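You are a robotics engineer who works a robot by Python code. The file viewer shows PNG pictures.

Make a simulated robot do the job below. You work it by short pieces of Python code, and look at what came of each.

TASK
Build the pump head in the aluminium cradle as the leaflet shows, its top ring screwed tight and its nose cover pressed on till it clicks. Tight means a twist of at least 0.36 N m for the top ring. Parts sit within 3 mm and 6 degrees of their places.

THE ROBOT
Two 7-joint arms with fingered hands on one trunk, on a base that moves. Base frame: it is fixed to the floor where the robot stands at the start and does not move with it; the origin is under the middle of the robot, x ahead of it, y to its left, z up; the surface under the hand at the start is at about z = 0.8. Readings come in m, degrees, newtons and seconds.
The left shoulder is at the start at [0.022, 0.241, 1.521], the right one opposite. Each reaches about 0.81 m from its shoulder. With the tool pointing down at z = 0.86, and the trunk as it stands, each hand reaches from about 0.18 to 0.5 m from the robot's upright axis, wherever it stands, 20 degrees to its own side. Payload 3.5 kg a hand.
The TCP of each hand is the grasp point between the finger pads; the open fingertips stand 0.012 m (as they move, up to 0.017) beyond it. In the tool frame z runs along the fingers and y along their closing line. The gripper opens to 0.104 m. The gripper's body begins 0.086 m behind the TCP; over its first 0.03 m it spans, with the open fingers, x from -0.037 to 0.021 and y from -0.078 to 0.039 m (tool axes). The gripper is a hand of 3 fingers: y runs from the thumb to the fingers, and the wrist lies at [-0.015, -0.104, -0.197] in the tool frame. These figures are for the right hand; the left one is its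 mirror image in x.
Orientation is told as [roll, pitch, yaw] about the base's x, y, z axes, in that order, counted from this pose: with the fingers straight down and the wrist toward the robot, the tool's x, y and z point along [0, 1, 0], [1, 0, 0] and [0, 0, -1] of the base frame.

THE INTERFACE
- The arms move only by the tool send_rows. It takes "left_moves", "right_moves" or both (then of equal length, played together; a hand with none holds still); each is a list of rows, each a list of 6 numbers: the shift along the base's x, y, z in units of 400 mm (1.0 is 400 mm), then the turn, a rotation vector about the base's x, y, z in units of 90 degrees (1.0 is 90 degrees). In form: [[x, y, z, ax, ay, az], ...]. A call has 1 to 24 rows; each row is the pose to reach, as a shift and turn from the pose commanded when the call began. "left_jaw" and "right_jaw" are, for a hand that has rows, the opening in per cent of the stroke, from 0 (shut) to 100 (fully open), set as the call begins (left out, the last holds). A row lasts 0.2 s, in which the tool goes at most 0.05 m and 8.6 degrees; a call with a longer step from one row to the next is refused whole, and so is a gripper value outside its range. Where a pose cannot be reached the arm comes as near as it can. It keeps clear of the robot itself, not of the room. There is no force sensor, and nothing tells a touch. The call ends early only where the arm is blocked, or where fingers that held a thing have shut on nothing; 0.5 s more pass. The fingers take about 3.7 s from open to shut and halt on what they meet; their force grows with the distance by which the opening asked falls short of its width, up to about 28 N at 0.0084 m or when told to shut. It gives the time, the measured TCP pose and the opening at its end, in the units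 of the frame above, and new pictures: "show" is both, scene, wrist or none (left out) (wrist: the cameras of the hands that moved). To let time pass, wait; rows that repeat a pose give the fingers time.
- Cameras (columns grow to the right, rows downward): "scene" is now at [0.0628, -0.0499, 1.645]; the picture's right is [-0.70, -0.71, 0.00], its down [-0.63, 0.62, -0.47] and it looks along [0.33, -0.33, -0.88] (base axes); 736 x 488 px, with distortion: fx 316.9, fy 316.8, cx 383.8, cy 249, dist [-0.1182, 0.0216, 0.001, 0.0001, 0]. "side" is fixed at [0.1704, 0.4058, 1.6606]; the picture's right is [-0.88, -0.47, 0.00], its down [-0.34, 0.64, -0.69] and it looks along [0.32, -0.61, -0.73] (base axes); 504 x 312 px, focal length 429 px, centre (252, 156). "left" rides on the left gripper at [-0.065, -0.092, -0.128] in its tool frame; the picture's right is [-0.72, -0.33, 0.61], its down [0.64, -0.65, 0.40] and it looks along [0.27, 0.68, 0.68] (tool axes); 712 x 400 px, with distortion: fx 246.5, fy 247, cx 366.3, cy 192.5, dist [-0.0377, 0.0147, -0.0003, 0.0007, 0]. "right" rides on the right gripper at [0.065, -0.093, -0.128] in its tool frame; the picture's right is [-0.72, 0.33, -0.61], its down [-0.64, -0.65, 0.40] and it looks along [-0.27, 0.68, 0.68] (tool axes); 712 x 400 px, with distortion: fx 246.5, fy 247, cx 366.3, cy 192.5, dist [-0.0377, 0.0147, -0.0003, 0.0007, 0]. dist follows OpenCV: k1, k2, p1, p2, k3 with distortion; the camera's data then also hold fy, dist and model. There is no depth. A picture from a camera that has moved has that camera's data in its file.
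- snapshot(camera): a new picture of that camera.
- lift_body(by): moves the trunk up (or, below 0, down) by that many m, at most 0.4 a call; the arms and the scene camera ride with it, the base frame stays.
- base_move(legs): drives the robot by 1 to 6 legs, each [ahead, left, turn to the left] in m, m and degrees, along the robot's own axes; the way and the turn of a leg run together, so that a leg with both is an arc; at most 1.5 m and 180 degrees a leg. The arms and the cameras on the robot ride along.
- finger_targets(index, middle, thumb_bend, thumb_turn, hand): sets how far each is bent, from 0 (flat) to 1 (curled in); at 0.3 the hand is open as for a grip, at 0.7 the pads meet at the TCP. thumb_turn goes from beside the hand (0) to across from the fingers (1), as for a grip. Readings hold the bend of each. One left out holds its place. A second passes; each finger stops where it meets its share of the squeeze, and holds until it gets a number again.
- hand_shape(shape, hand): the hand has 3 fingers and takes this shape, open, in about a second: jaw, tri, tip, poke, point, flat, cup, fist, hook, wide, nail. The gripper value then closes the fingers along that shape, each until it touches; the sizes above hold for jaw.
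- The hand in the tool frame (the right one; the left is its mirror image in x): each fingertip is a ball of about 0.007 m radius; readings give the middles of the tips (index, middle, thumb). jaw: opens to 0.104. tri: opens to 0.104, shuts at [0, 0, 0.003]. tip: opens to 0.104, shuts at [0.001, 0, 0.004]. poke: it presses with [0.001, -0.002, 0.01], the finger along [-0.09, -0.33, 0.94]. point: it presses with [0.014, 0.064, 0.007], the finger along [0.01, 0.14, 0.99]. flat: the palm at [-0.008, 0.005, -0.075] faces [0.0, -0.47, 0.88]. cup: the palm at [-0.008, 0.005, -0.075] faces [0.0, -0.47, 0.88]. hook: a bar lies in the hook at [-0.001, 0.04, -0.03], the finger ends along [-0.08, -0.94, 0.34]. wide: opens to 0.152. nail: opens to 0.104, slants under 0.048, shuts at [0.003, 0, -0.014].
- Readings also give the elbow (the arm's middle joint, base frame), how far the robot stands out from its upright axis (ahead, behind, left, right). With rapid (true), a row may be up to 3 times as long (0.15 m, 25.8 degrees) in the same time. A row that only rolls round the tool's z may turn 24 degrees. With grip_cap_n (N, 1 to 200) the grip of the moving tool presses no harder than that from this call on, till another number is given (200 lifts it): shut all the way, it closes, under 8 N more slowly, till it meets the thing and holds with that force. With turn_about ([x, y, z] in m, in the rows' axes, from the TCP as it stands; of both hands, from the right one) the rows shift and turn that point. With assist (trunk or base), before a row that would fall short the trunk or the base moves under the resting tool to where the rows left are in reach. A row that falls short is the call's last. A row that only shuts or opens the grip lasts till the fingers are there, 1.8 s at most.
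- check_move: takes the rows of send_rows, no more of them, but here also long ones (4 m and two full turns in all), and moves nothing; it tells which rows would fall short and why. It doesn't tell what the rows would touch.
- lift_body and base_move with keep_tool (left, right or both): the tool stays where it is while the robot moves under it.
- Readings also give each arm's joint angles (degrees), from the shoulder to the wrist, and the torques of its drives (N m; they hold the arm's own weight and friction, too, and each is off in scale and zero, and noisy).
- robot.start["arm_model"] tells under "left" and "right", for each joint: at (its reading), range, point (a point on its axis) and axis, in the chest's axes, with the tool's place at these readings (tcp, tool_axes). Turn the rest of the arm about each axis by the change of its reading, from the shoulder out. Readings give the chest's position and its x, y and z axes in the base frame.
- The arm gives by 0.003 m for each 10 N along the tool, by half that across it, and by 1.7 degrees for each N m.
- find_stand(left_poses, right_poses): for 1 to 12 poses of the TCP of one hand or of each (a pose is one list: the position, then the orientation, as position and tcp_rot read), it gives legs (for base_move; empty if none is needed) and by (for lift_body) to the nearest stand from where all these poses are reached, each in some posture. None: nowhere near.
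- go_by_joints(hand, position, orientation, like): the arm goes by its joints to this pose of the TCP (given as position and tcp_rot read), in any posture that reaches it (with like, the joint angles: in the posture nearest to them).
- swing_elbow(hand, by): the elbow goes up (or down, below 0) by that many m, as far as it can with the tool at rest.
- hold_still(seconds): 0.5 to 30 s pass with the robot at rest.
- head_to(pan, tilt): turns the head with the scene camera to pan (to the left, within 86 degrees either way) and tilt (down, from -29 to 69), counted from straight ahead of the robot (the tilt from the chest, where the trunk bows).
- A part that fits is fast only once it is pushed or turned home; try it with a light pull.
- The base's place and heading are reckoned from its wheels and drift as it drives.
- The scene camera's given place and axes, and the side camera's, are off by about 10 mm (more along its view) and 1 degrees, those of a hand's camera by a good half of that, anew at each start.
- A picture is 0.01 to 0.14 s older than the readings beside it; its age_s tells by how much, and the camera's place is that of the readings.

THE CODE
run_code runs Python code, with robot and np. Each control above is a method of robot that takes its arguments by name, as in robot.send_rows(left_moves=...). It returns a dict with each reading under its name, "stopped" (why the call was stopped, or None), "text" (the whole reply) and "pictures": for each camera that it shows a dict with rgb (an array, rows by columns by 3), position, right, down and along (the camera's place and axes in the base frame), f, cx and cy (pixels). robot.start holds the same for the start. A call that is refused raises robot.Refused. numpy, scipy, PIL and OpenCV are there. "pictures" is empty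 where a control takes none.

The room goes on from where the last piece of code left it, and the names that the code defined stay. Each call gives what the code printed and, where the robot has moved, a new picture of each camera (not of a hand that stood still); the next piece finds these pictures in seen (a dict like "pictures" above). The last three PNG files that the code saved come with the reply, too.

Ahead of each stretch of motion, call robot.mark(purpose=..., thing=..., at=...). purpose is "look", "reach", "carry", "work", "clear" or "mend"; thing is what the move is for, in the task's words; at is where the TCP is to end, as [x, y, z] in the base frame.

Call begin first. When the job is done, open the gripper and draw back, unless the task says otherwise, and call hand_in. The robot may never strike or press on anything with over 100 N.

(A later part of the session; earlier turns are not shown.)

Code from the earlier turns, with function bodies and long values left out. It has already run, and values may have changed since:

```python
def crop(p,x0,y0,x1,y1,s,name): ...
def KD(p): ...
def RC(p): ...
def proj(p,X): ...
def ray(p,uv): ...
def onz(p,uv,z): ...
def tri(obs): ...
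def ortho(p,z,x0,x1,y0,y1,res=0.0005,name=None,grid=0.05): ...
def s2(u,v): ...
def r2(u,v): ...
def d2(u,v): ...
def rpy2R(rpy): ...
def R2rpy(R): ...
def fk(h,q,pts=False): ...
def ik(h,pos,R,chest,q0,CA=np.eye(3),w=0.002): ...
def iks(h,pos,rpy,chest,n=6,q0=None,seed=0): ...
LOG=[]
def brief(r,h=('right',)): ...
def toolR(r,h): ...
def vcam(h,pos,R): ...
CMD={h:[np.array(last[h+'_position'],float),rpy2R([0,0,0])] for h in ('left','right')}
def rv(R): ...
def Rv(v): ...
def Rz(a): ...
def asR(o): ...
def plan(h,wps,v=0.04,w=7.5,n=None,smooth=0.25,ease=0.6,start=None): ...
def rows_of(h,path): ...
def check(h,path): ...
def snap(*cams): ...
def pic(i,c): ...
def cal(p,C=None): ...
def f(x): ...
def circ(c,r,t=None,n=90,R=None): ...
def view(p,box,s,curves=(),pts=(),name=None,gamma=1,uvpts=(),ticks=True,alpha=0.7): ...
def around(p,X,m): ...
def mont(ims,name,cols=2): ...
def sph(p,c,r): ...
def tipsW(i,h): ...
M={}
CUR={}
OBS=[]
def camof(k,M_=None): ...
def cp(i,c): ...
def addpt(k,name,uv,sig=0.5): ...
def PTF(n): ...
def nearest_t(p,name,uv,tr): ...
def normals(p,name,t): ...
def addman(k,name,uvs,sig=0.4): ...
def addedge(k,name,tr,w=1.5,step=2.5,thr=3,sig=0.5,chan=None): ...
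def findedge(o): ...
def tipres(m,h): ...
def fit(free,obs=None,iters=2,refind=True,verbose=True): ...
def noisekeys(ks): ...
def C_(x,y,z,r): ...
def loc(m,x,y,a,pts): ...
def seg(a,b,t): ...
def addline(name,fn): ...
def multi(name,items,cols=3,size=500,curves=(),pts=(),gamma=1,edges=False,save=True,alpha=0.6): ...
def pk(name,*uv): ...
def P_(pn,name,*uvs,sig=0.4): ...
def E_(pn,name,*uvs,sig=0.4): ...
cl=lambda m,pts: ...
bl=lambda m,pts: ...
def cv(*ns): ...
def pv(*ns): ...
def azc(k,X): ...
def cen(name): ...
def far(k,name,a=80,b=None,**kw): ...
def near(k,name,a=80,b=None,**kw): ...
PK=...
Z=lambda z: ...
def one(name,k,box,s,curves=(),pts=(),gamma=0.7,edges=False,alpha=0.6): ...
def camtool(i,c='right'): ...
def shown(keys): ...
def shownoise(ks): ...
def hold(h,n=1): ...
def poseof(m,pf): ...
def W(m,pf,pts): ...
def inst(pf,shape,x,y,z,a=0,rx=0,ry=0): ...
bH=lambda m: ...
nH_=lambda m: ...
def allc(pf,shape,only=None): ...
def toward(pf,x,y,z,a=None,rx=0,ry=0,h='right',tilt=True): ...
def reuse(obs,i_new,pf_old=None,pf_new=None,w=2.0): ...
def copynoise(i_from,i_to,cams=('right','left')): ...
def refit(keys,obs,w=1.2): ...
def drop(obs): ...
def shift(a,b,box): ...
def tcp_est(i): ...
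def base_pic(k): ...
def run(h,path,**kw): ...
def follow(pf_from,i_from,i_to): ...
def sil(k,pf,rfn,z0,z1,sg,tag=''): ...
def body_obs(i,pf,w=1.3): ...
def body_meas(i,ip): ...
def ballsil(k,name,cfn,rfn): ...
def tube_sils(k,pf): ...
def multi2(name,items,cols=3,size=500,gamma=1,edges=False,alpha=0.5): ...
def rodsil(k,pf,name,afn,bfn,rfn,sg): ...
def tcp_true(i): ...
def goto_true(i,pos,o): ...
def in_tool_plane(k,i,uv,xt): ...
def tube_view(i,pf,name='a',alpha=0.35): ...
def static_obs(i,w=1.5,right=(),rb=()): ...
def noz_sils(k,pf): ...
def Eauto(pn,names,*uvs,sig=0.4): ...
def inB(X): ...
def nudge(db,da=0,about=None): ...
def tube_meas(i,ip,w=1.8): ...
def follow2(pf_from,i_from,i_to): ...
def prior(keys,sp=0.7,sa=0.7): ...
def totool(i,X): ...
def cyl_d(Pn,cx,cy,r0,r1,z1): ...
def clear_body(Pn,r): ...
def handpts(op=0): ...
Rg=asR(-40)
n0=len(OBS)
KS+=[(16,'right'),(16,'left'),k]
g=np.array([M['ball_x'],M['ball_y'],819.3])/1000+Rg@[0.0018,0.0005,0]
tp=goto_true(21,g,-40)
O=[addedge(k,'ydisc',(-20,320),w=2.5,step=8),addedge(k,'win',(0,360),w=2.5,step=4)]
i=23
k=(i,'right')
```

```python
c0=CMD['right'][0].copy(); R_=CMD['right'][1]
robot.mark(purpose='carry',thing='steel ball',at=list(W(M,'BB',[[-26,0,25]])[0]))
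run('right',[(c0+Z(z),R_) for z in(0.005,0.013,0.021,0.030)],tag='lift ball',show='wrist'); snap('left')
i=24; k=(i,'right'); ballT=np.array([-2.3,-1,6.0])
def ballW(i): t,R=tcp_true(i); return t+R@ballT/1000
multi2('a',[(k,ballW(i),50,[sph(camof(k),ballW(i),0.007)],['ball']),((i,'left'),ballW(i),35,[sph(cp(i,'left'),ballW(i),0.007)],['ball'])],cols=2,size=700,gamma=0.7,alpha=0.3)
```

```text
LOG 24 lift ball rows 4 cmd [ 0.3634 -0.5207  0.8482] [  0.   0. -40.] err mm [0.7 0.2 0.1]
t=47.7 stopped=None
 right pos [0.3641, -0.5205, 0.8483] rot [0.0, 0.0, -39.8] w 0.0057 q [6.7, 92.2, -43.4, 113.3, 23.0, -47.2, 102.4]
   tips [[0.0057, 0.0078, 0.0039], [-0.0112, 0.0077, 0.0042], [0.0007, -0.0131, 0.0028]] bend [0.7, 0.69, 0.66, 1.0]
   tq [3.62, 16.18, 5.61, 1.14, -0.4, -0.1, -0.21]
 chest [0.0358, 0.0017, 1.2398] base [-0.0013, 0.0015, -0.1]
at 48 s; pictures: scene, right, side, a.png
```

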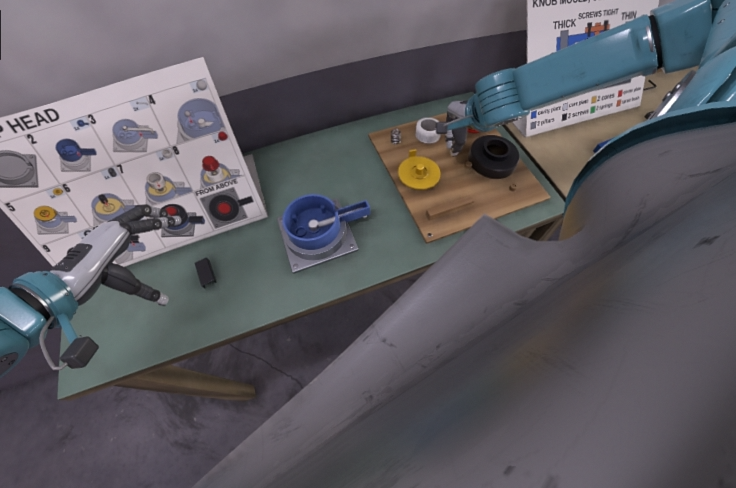

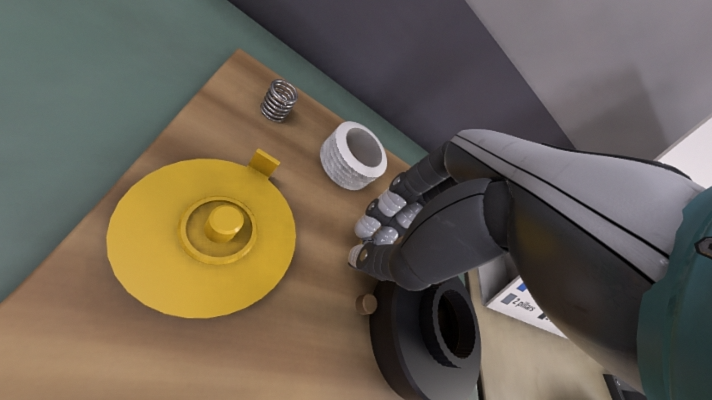

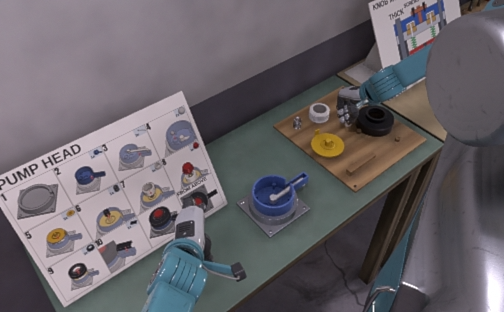

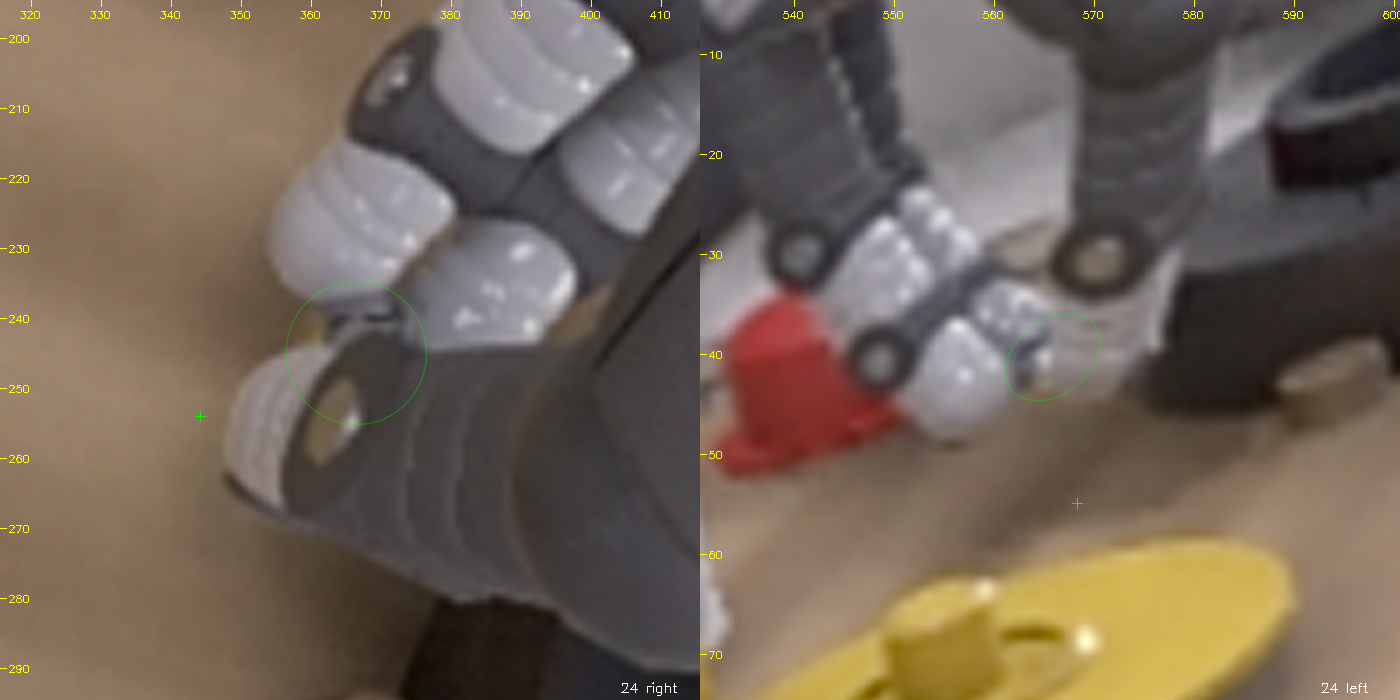

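```python
res=[]
for yaw in(-36,-29,-22.5,-16,-10):
  for th in(15,20,25,30):
    for ph in(-10,-6,-3,0,3,6,10):
        R=asR(yaw)@Rv(np.radians([ph,th,0])); 
        for zb in np.arange(12,30,1.0):
            bw=W(M,'BB',[[-26,0,zb]])[0]; ok=True
            for op in(-2,2.5):
                H=handpts(op); c=clear_body(inB((H[:,:3]-ballT)/1000@R.T+bw),H[:,3])
                if c['wall']<2.5 or min(c.values())<1.2: ok=False
            if ok: res.append((float(zb),yaw,th,ph,c)); break
res.sort(key=lambda a:(a[0],-a[4]['wall']))
for a in res[:8]: print(a)
Rb=asR(-22.5)@Rv(np.radians([-3,25,0]))
def ballpose(x,y,z): return (W(M,'BB',[[x,y,z]])[0]-Rb@ballT/1000,Rb)
c0=CMD['right'][0].copy(); e=ballpose(-24,0,50)
path=plan('right',[(c0+[0.005,0.02,0.035],-39,0.025),(ballpose(-10,0,72)[0],Rb),e+(0.015,)],v=0.035)
txt=robot.check_move(right_moves=rows_of('right',path+[ballpose(-26,0,19)]))['text']; print(len(path),txt)
if 'every row' in txt:
    run('right',path,tag='ball above body'); snap('left')
    i=25; NK=copynoise(20,i,('left',))+noisekeys([(i,'right')]); O=static_obs(i,w=2.5); refit(NK,O); shownoise([(i,'right'),(i,'left')])
    print('ball',inB(ballW(i)))
    def ball_view(i):
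        multi2('a',[(k,X,mg,[sph(camof(k),ballW(i),0.007),'BBout','BBinn','BBein','BBeout','T20top','cout'],['snr','snl','sfl']) for k,X,mg in[((i,'right'),(360,245),84),((i,'left'),(510,140),60)]],cols=2,size=840,gamma=0.7,alpha=0.3)
    ball_view(i)
```

```text
(19.0, -22.5, 30, -3, {'wall': 3.0, 'head': 5.3, 'cring': 6.4, 'seat': 3.2, 'floor': 6.6, 'posts': 1.6})
(19.0, -29, 25, 0, {'wall': 2.5, 'head': 3.4, 'cring': 5.3, 'seat': 3.2, 'floor': 6.6, 'posts': 2.0})
(20.0, -22.5, 30, -6, {'wall': 3.7, 'head': 5.2, 'cring': 7.6, 'seat': 4.7, 'floor': 8.2, 'posts': 1.5})
(20.0, -29, 30, 0, {'wall': 3.5, 'head': 3.6, 'cring': 5.6, 'seat': 3.4, 'floor': 6.9, 'posts': 2.5})
(20.0, -16, 30, -10, {'wall': 3.0, 'head': 6.8, 'cring': 9.2, 'seat': 5.5, 'floor': 9.1, 'posts': 1.4})
(20.0, -22.5, 25, -6, {'wall': 2.7, 'head': 5.1, 'cring': 8.1, 'seat': 5.4, 'floor': 9.0, 'posts': 1.5})
(20.0, -16, 30, -6, {'wall': 2.6, 'head': 7.0, 'cring': 8.7, 'seat': 4.7, 'floor': 8.2, 'posts': 2.0})
(20.0, -29, 25, 3, {'wall': 2.5, 'head': 3.6, 'cring': 5.6, 'seat': 3.5, 'floor': 6.9, 'posts': 3.2})
14 every row is in reach
right fingertips at the last pose, as now bent (base frame): [[0.45, -0.162, 0.845], [0.444, -0.176, 0.838], [0.429, -0.159, 0.842]]
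LOG 25 ball above body rows 14 cmd [ 0.4386 -0.1672  0.8761] [ 25.   -2.9 -23.1] err mm [ 1.8  1.6 -1.1]
t=50.9 stopped=None
 right pos [0.4404, -0.1656, 0.875] rot [24.9, -2.7, -23.4] w 0.0031 q [22.7, 45.8, -49.6, 126.7, 3.8, -71.4, 94.7]
   tips [[0.0057, 0.0078, 0.0039], [-0.0112, 0.0077, 0.0042], [0.0007, -0.0131, 0.0028]] bend [0.69, 0.69, 0.68, 1.0]
   tq [5.31, 5.69, 4.42, 4.82, -0.77, 0.42, -0.21]
 chest [0.036, 0.0, 1.2403] base [-0.0013, 0.0015, -0.1]
(25, 'right') [ 1.45  0.02  0.1   0.17 -0.02  0.  ]
(25, 'left') [ 0.42  0.03  0.18 -0.02 -0.   -0.05]
ball [[-24.0705   1.1007  49.3986]]
at 51 s; pictures: scene, right, side, a.png
```

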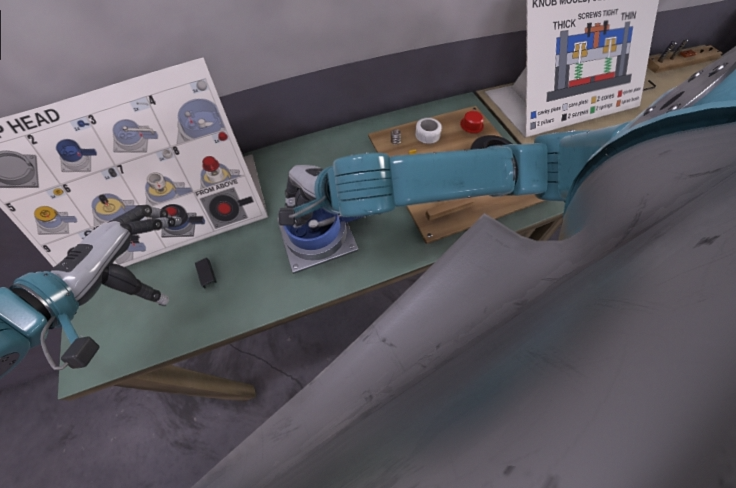

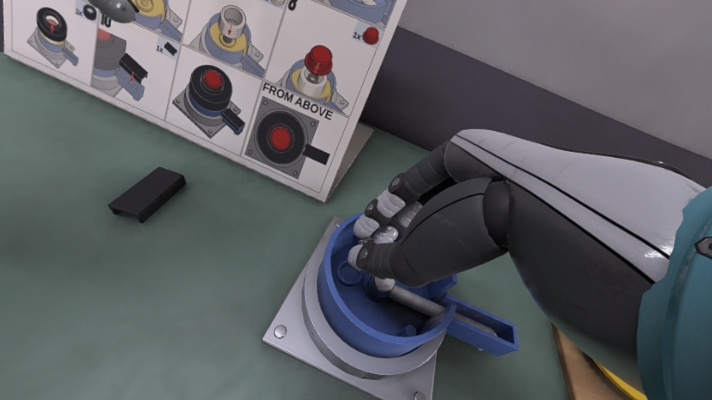

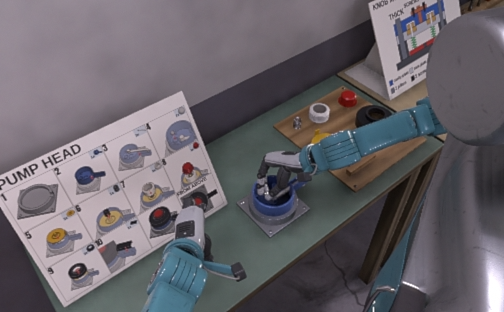

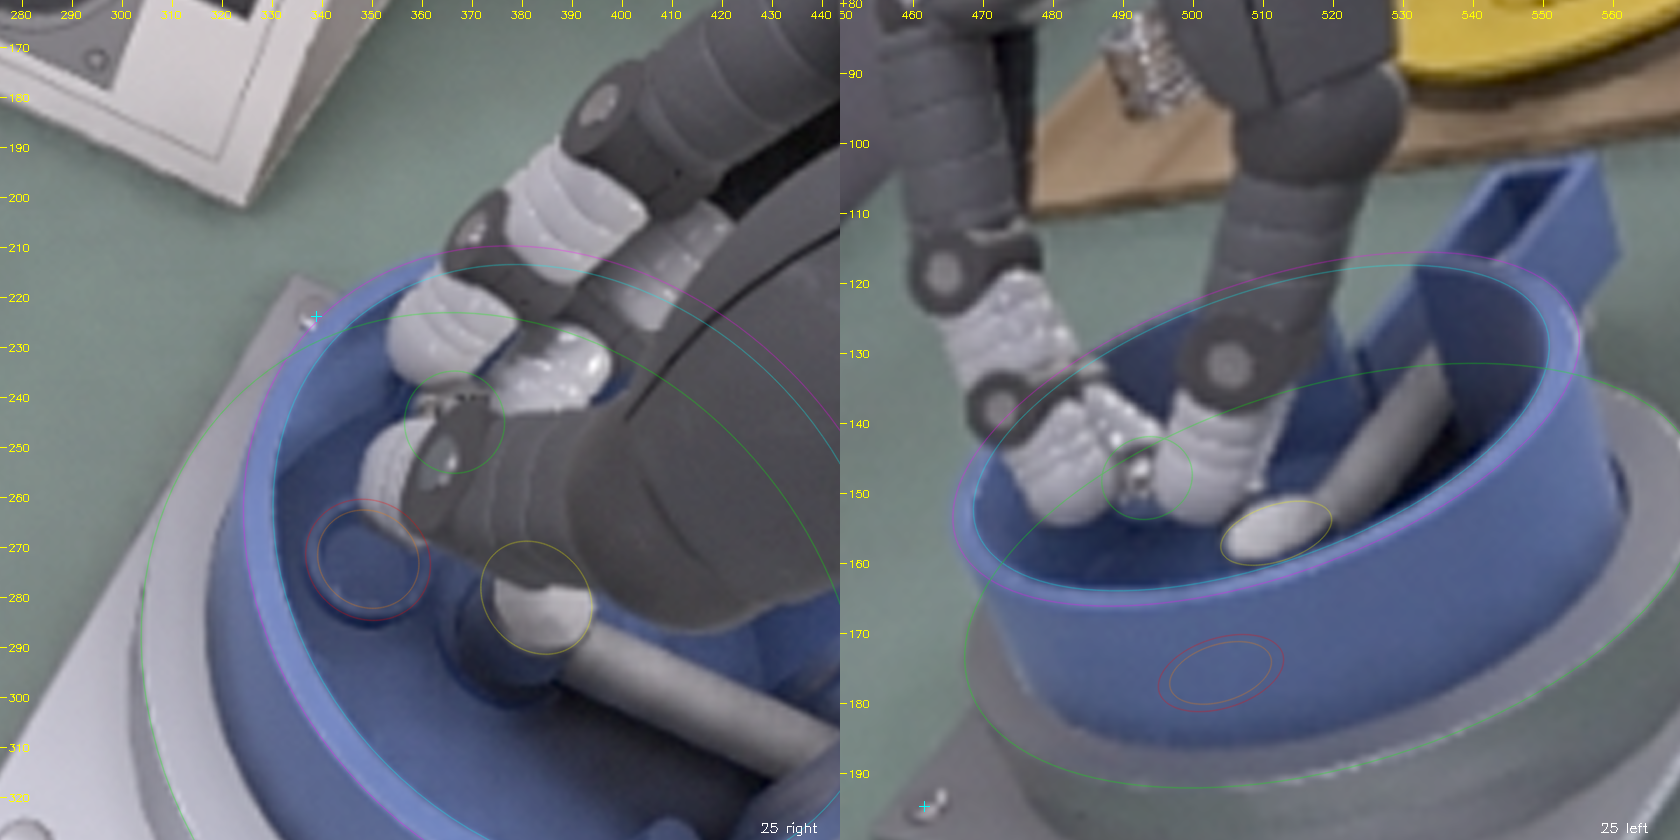

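```python
t,R=tcp_true(25); dcm=CMD['right'][0]-t
Rb=asR(-23.5)@Rv(np.radians([-3,28,0]))
p_,_=ballpose(-25.7,0,19.5)
run('right',plan('right',[(p_+dcm,Rb)],v=0.009),tag='ball low',show='wrist'); snap('left')
i=26; NK=copynoise(25,i); O=static_obs(i,w=2.5); refit(NK,O); shownoise([(i,'right'),(i,'left')])
print('ball',inB(ballW(i))); ball_view(i)
t,R=tcp_true(i)
for op in(-2,2.5): H=handpts(op); print(clear_body(inB(H[:,:3]/1000@R.T+t),H[:,3]))
```

```text
LOG 26 ball low rows 5 cmd [ 0.438  -0.1656  0.8462] [ 28.   -2.9 -24.2] err mm [ 1.7 -0.2  0.2]
t=52.2 stopped=None
 right pos [0.4397, -0.1658, 0.8464] rot [27.7, -2.7, -24.3] w 0.0032 q [18.3, 45.1, -49.5, 122.3, -1.3, -63.9, 98.1]
   tips [[0.0057, 0.0078, 0.0039], [-0.0112, 0.0077, 0.0042], [0.0007, -0.0131, 0.0028]] bend [0.69, 0.69, 0.68, 1.0]
   tq [4.22, 5.64, 4.3, 5.23, -0.74, 0.38, -0.17]
 chest [0.0361, 0.0, 1.2403] base [-0.0013, 0.0015, -0.1]
(26, 'right') [ 0.64 -0.51  0.02  0.1   0.03 -0.01]
(26, 'left') [ 0.32  0.09  0.21 -0.02  0.01 -0.03]
ball [[-25.056    0.3478  20.5501]]
{'wall': 5.7, 'head': 2.0, 'cring': 5.9, 'seat': 3.6, 'floor': 8.2, 'posts': 6.6}
{'wall': 3.8, 'head': 4.5, 'cring': 7.3, 'seat': 5.2, 'floor': 8.4, 'posts': 2.8}
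at 52 s; pictures: scene, right, side, a.png
```

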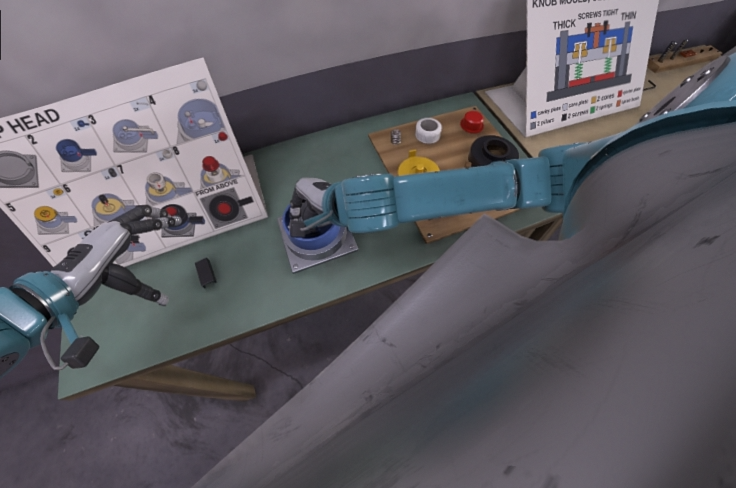

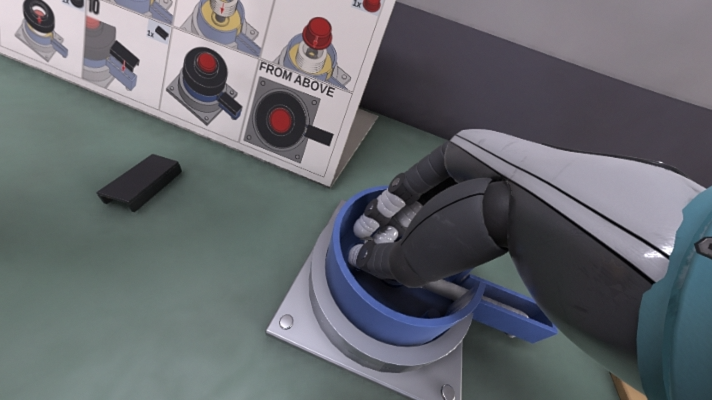

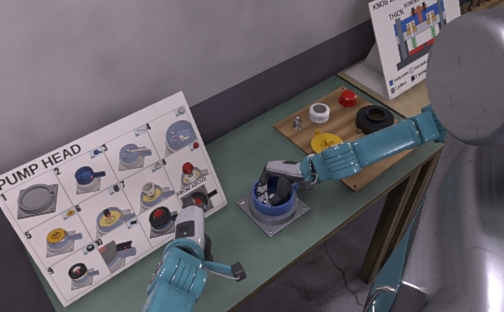

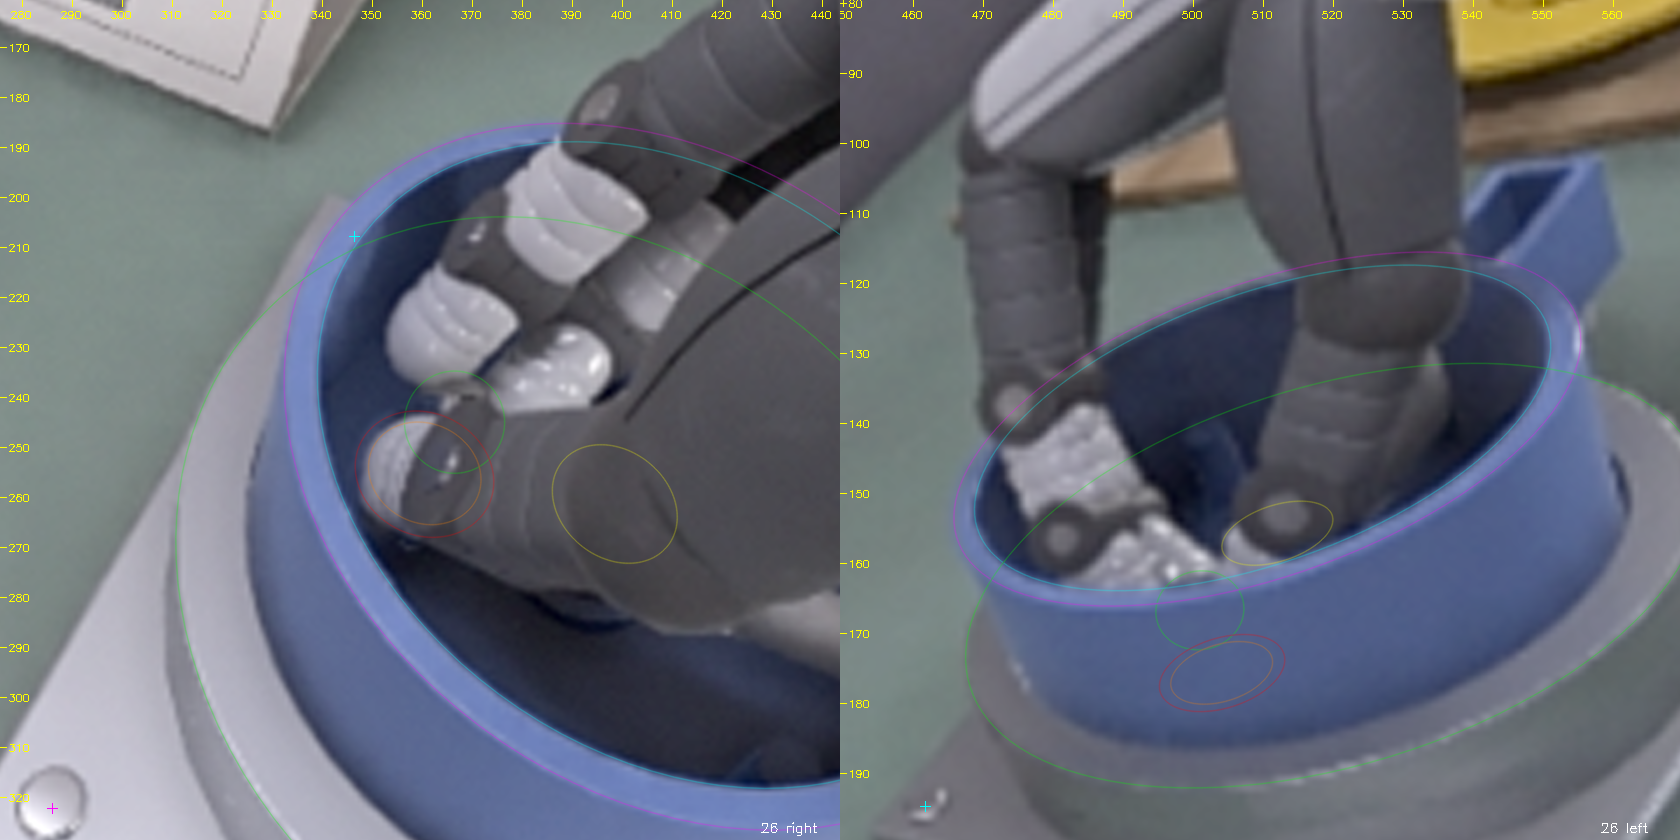

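```python
run('right',[nudge([-0.5,-0.2,-2.0])],tag='ball lowest',show='none',quiet=True)
c0=CMD['right'][0].copy(); R_=CMD['right'][1]; u=Rz(M['BBa'])@[1,0,0]
robot.mark(purpose='clear',thing='steel ball',at=list(c0+Z(0.05)))
path=hold('right',2)+[(c0+Z(0.006),R_),(c0+Z(0.02)+u*0.002,R_),(c0+Z(0.038)+u*0.005,R_),(c0+Z(0.052)+u*0.012,asR(-23.5)@Rv(np.radians([-2,22,0])))]
run('right',path,jaw=9,tag='ball released'); snap('left')
i=len(LOG)-1; NK=copynoise(25,i); O=static_obs(i,w=2.5); refit(NK,O); shownoise([(i,'right'),(i,'left')])
bs=W(M,'BB',[[-26,0,10]])[0]
multi2('a',[(k,X,mg,[sph(camof(k),bs,0.007),'BBinn','BBeout','T20top'],[]) for k,X,mg in[((i,'right'),bs,52.5),((i,'scene'),bs,30)]],cols=2,size=840,gamma=0.6,alpha=0.25)
```

```text
LOG 28 ball released rows 6 cmd [ 0.4335 -0.1761  0.8962] [ 22.   -2.  -23.9] err mm [ 0.3 -0.5  0.8]
t=55.3 stopped=None
 right pos [0.4338, -0.1766, 0.897] rot [21.8, -2.1, -23.6] w 0.0116 q [25.6, 47.4, -49.0, 130.7, 8.2, -78.3, 92.9]
   tips [[0.0064, 0.0141, 0.0042], [-0.0105, 0.0141, 0.0041], [0.0, -0.0153, 0.0031]] bend [0.64, 0.65, 0.65, 1.0]
   tq [5.39, 6.14, 4.46, 4.54, -0.6, 0.24, -0.21]
 chest [0.0362, 0.0001, 1.2398] base [-0.0013, 0.0015, -0.1]
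(28, 'right') [ 0.8  -0.17  1.78  0.04  0.04 -0.04]
(28, 'left') [ 0.19  0.11  0.08 -0.01  0.02 -0.04]
at 55 s; pictures: scene, right, side, a.png
```

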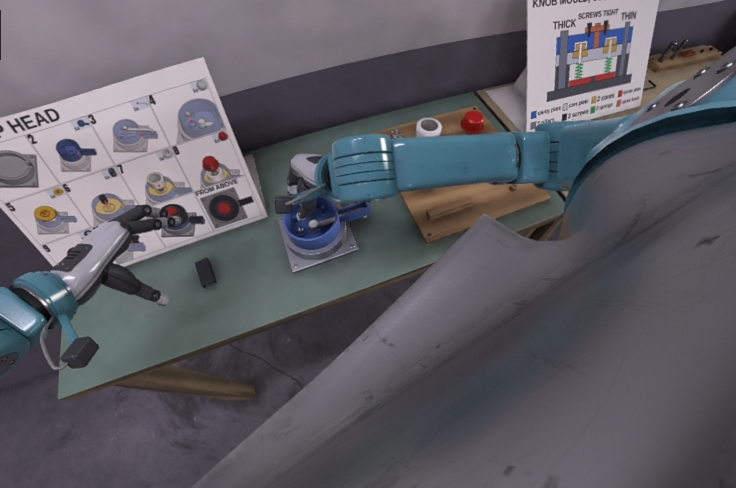

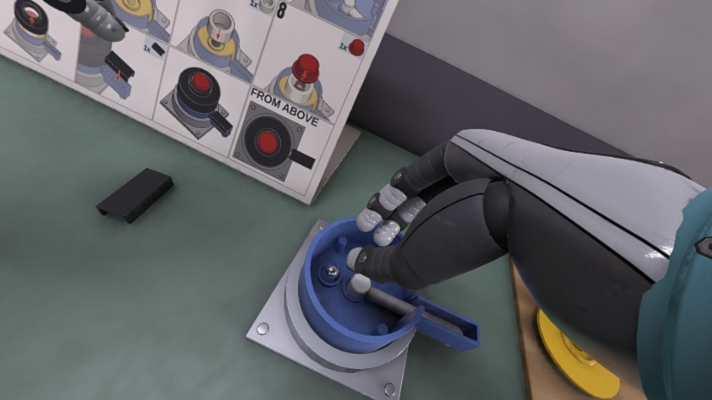

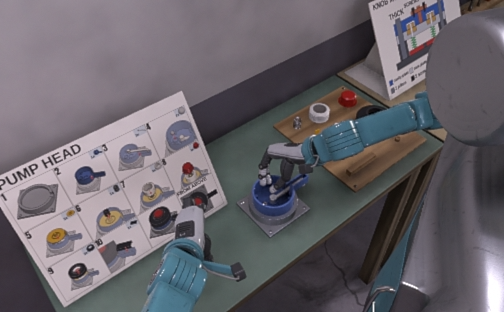

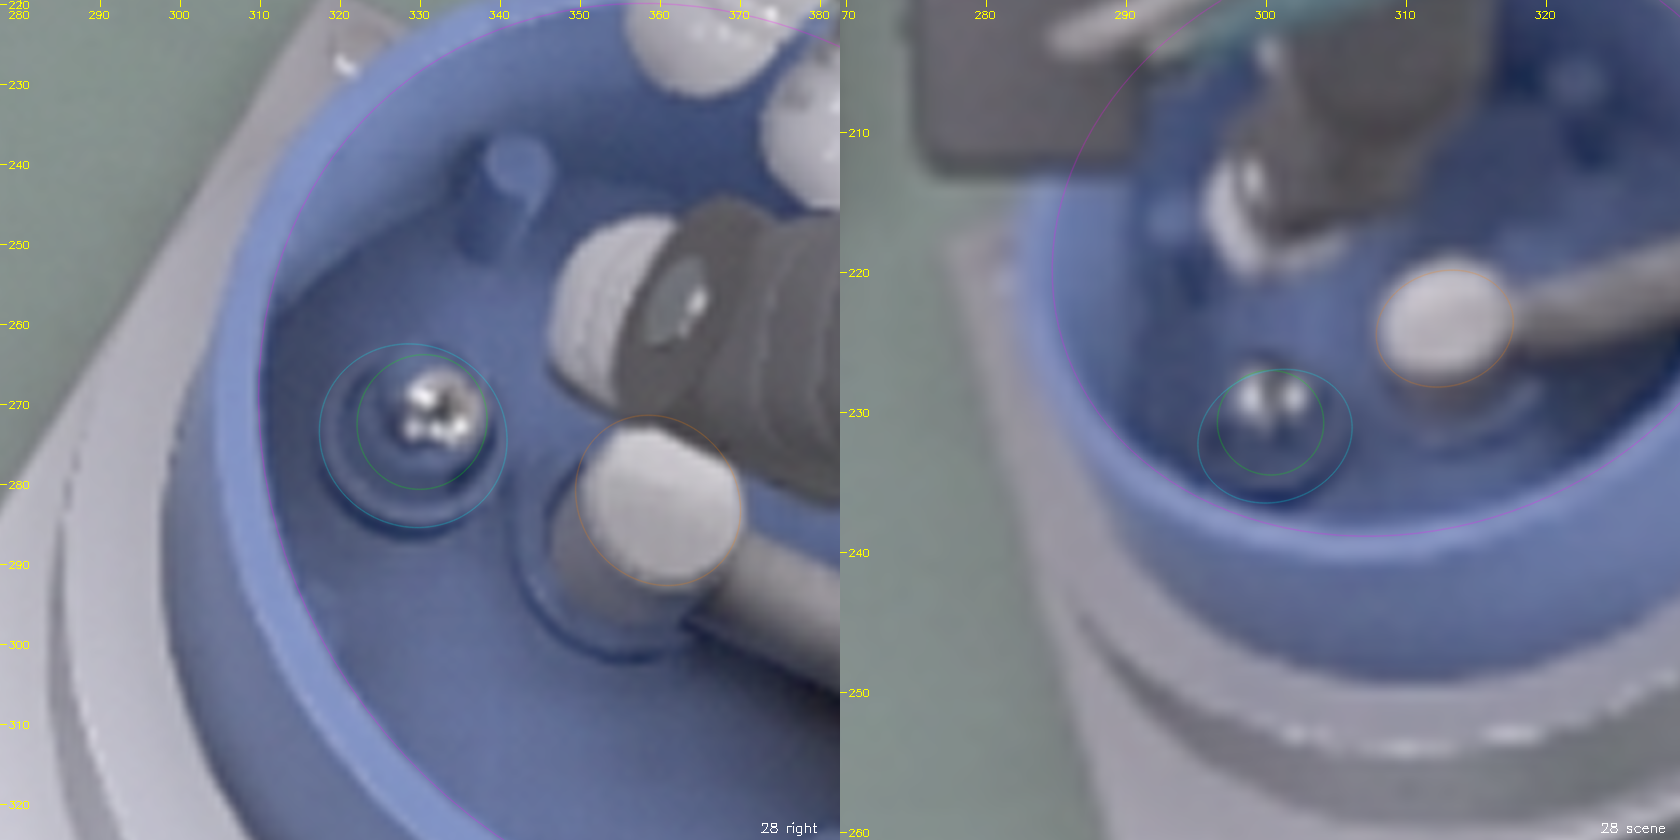

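```python
bb=np.array([M['BBx'],M['BBy'],M['BBz']])/1000
yp=np.array([M['yx'],M['yy'],0])/1000
psi=32; Rg=asR(psi); g=yp+Z(0.8365)+Rg@[0.002,0.001,0]
c0=CMD['right'][0].copy()
path=plan('right',[(g*[1,1,0]*0.85+c0*[1,1,0]*0.15+Z(0.892),psi-4),(g+Z(0.025),psi,0.025)],v=0.045)
more=[(g,Rg),(g+Z(0.05),Rg),(bb*[1,1,0]+Z(0.895),asR(psi-83.4)),(bb*[1,1,0]+Z(0.855),asR(psi-83.4))]
txt=robot.check_move(right_moves=rows_of('right',path+more))['text']; print(len(path),txt)
if 'every row' in txt:
    robot.mark(purpose='reach',thing='yellow disc',at=list(g))
    run('right',path,jaw=19,tag='above disc'); snap('left')
    i=len(LOG)-1; k=(i,'right')
    one('a',k,(130,60,530,400),3.5,cv('ydisc','ypost','ywell','wout','win','stop','BBout','BBnol'),pv('ytl','ytr','A','s1','snr','sfr'),gamma=0.7,alpha=0.35)
```

```text
11 every row is in reach
right fingertips at the last pose, as now bent (base frame): [[0.444, -0.195, 0.851], [0.43, -0.207, 0.851], [0.42, -0.177, 0.852]]
LOG 29 above disc rows 11 cmd [ 0.3813 -0.4334  0.8615] [ 0.  0. 32.] err mm [ 0.1  0.  -0.5]
t=58.0 stopped=None
 right pos [0.3814, -0.4334, 0.861] rot [0.1, 0.0, 31.9] w 0.0261 q [23.6, 90.7, -54.4, 105.0, 105.0, -20.2, -35.0]
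   tips [[0.0065, 0.0224, 0.0042], [-0.0108, 0.0223, 0.0039], [0.0005, -0.0226, 0.0034]] bend [0.58, 0.59, 0.6, 1.0]
   tq [3.94, 14.42, 6.22, 0.71, 0.08, 0.35, -0.14]
 chest [0.0361, 0.0001, 1.2399] base [-0.0013, 0.0015, -0.1]
at 58 s; pictures: scene, right, side, a.png
```

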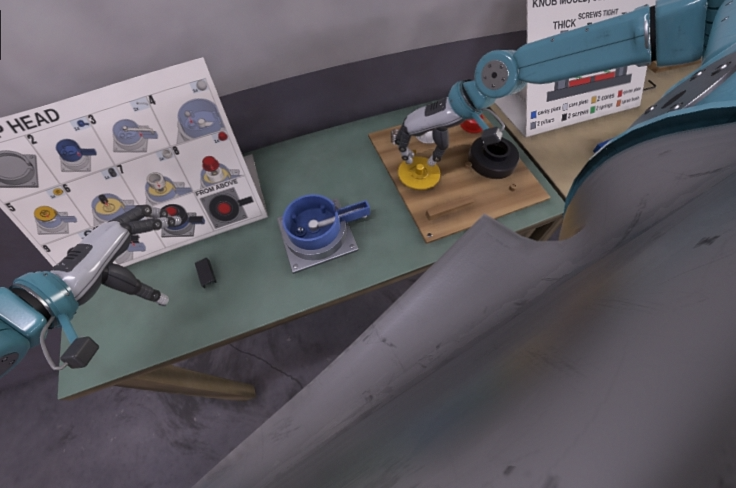

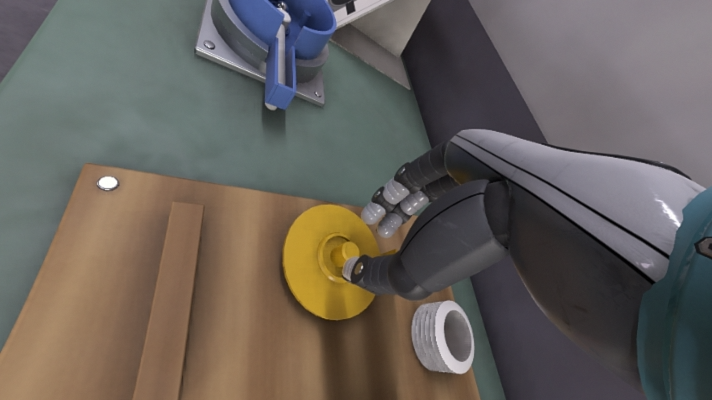

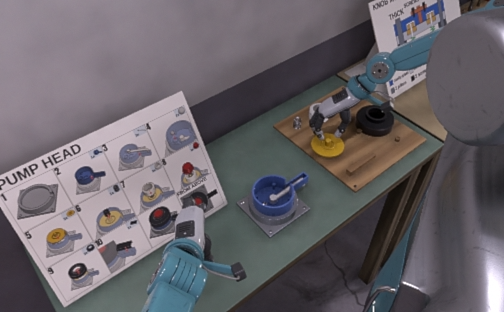

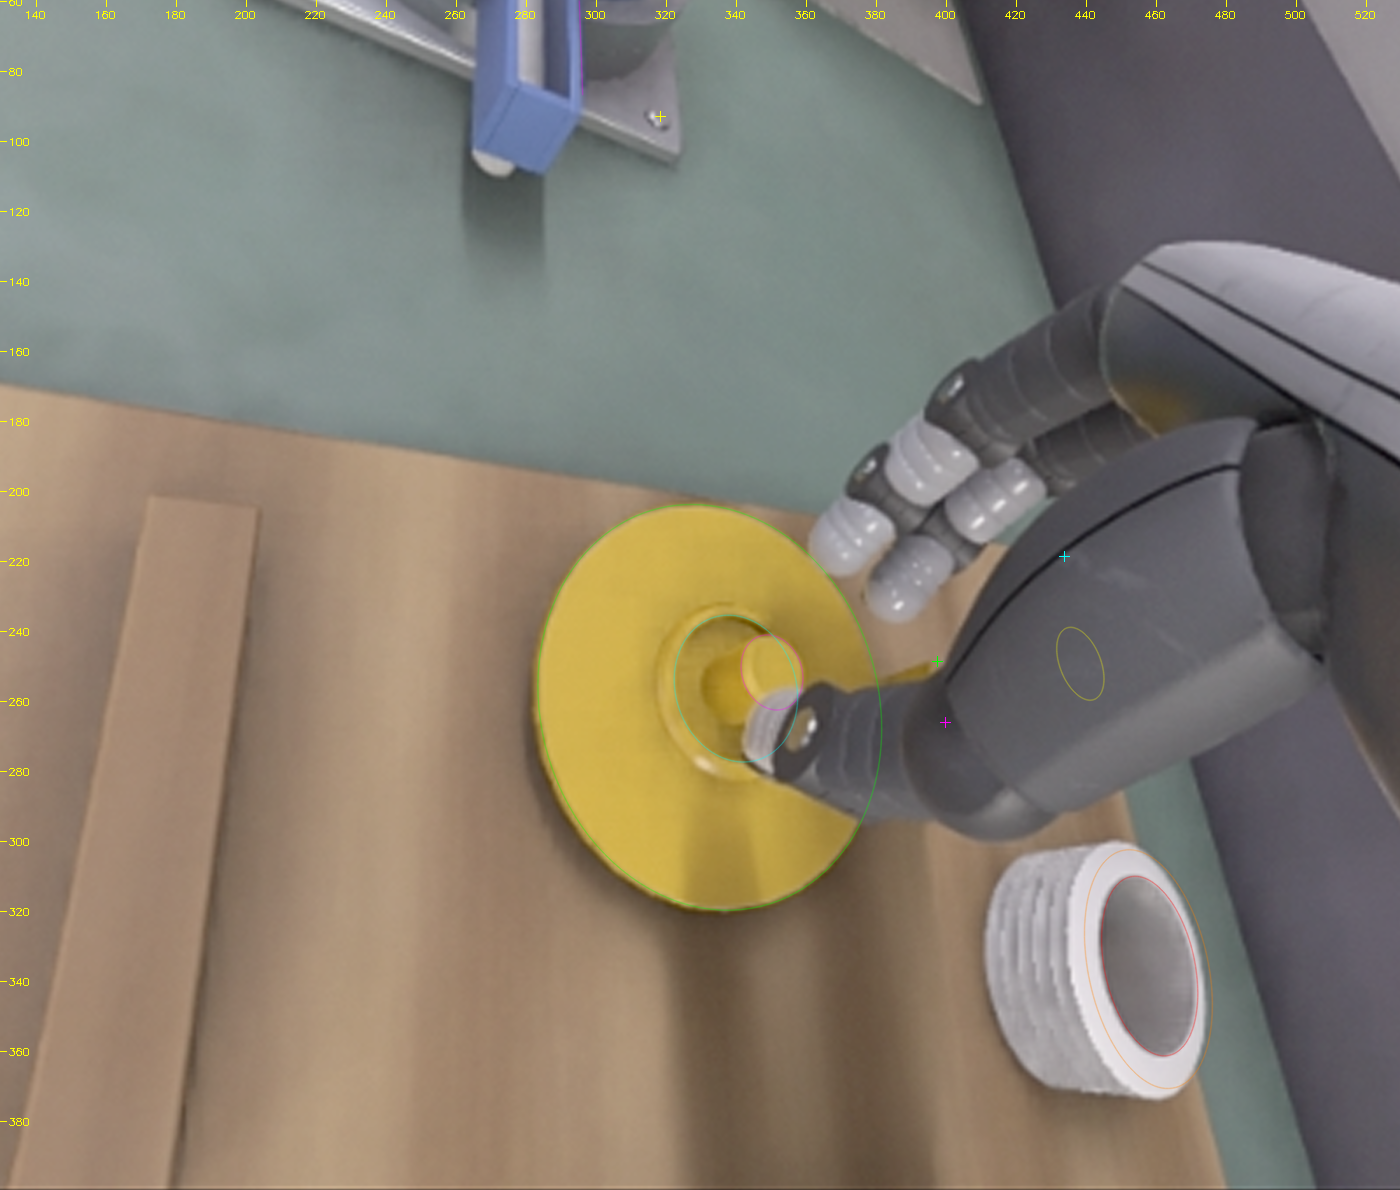

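```python
i=29; k=(i,'right'); O=[near(k,'ydisc',130,120,w=2,step=6),addedge(k,'win',(0,360),w=2,step=4)]; refit(noisekeys([k]),O); shownoise([k])
tp=goto_true(i,g+Z(0.0002),psi); print(g,tp[0])
run('right',plan('right',[tp],v=0.012),tag='at disc',show='wrist')
i=30; k=(i,'right'); O=[near(k,'ydisc',130,120,w=2.5,step=6),addedge(k,'win',(0,360),w=2.5,step=4)]; refit(noisekeys([k]),O)
pt=totool(i,yp+Z(M['ypz']/1000))[0]; print('post top in tool',pt)
if abs(pt[0]+2)<2 and abs(pt[1]+1)<2 and abs(pt[2]-0.3)<1.5:
    run('right',hold('right'),jaw=0,grip_cap_n=10,tag='grip disc',show='wrist'); snap('left')
    multi2('a',[((31,'right'),(360,250),84,['ydisc','ypost','ywell'],['ytl']),((31,'left'),yp+Z(0.83),42,['ydisc','ypost'],['ytl','ytr'])],cols=2,size=840,gamma=0.8,alpha=0.3)
```

```text
(29, 'right') [ 0.47 -0.48 -0.22  0.03 -0.04 -0.03]
[ 0.3813 -0.4334  0.8365] [ 0.3809 -0.4335  0.8359]
LOG 30 at disc rows 3 cmd [ 0.3809 -0.4335  0.8359] [ 0.  0. 32.] err mm [-0.9 -0.2  0.7]
t=59.0 stopped=None
 right pos [0.38, -0.4337, 0.8366] rot [0.1, 0.0, 31.9] w 0.0261 q [22.4, 87.1, -55.2, 101.7, 104.3, -18.9, -36.9]
   tips [[0.0065, 0.0224, 0.0042], [-0.0108, 0.0223, 0.0039], [0.0005, -0.0226, 0.0034]] bend [0.58, 0.59, 0.6, 1.0]
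   tq [4.01, 14.23, 5.89, 0.81, 0.1, 0.28, -0.14]
 chest [0.0362, 0.0, 1.2398] base [-0.0013, 0.0015, -0.1]
post top in tool [-2.7304 -0.7797 -0.1608]
LOG 31 grip disc rows 1 cmd [ 0.3809 -0.4335  0.8359] [ 0.  0. 32.] err mm [-0.7 -0.1  1.2]
t=60.2 stopped=None
 right pos [0.3802, -0.4336, 0.8371] rot [0.1, 0.0, 31.9] w 0.0141 q [22.5, 87.1, -55.2, 101.8, 104.2, -19.0, -36.7]
   tips [[0.0057, 0.0112, 0.004], [-0.0108, 0.0144, 0.0031], [0.0003, -0.0136, 0.0029]] bend [0.67, 0.65, 0.65, 1.0]
   tq [3.49, 14.28, 5.62, 0.9, 0.0, 0.35, -0.15]
 chest [0.0361, 0.0001, 1.2398] base [-0.0013, 0.0015, -0.1]
at 60 s; pictures: scene, right, side, a.png
```

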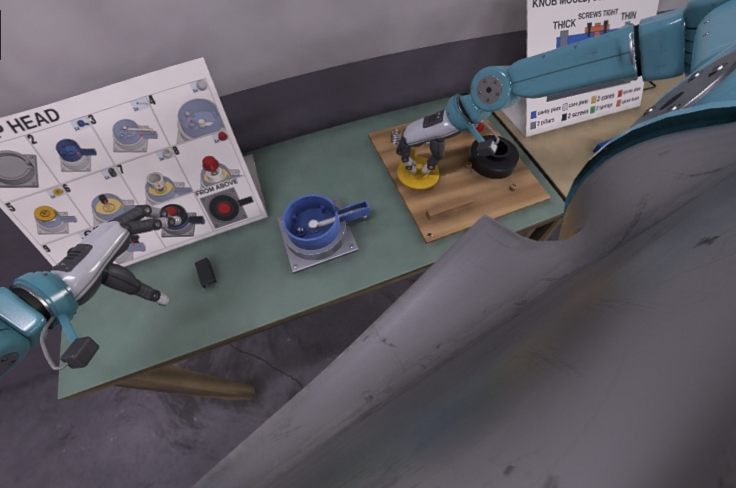

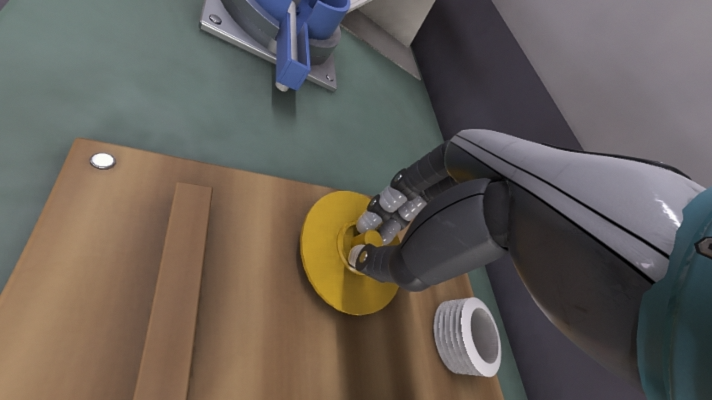

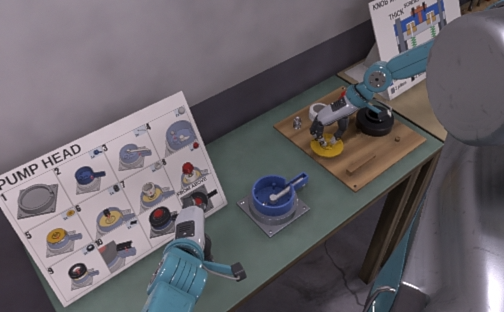

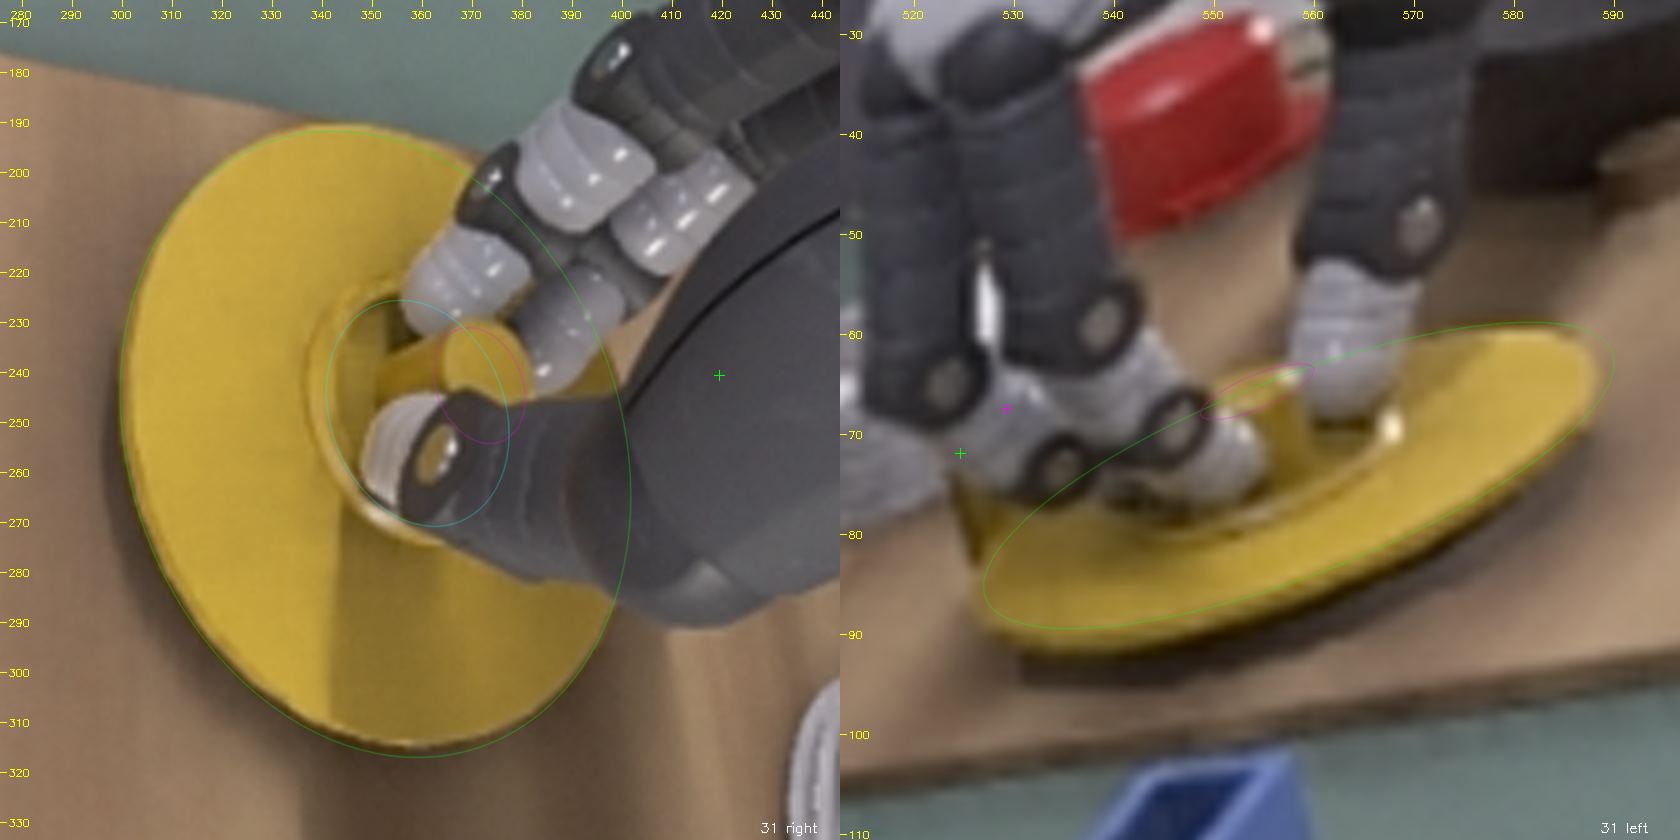

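```python
c0=CMD['right'][0].copy(); R_=CMD['right'][1]
robot.mark(purpose='carry',thing='yellow disc',at=list(bb+Z(0.038)))
run('right',[(c0+Z(z),R_) for z in(0.004,0.011,0.020,0.030)],tag='lift disc',show='wrist'); snap('left')
M['yth']=3
DISC=dict(top=('c',lambda m:(0,0,0,m['yr'])),bot=('c',lambda m:(0,0,-m['yth'],m['yr'])),post=('c',lambda m:(0,0,m['ypz']-m['yz'],m['ypr'])),wi=('c',lambda m:(0,0,m['ywz']-m['yz'],m['ywr'])),wo=('c',lambda m:(0,0,m['ywz']-m['yz'],m['ywo'])),
 tl=('p',lambda m:[m['ytr'],m['ytw'],m['ytz']-m['yz']]),tr=('p',lambda m:[m['ytr'],-m['ytw'],m['ytz']-m['yz']]),
 tt=('l',lambda m:[[m['ytr'],m['ytw'],m['ytz']-m['yz']],[m['ytr'],-m['ytw'],m['ytz']-m['yz']]]),
 tel=('l',lambda m:[[m['ytr']-2.5,m['ytw'],m['ytz']-m['yz']],[m['ytr']-2.5,m['ytw'],0]]),ter=('l',lambda m:[[m['ytr']-2.5,-m['ytw'],m['ytz']-m['yz']],[m['ytr']-2.5,-m['ytw'],0]]),
 teol=('l',lambda m:[[m['ytr'],m['ytw'],m['ytz']-m['yz']],[m['ytr'],m['ytw'],0]]))
inst('Y0',DISC,M['yx'],M['yy'],M['yz'],M['ya']); K=inst('Y32',DISC,*follow2('Y0',30,32))
multi2('a',[((32,'right'),(360,250),84,['Y32top','Y32post','Y32wi','Y32tel'],['Y32tl']),((32,'left'),yp+Z(0.85),42,['Y32top','Y32post'],['Y32tl','Y32tr'])],cols=2,size=840,gamma=0.8,alpha=0.3)
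```

```text
LOG 32 lift disc rows 4 cmd [ 0.3809 -0.4335  0.8659] [ 0.  0. 32.] err mm [-0.3 -0.7  0.6]
t=61.5 stopped=None
 right pos [0.3806, -0.4342, 0.8665] rot [0.1, 0.0, 31.9] w 0.0129 q [23.4, 91.3, -53.8, 105.3, 105.5, -20.5, -35.1]
   tips [[0.0057, 0.0112, 0.004], [-0.0111, 0.0135, 0.0033], [0.0003, -0.0136, 0.0029]] bend [0.67, 0.65, 0.65, 1.0]
   tq [3.86, 14.63, 6.01, 0.6, 0.14, 0.33, -0.18]
 chest [0.0362, 0.0, 1.2398] base [-0.0013, 0.0015, -0.1]
at 61 s; pictures: scene, right, side, a.png
```

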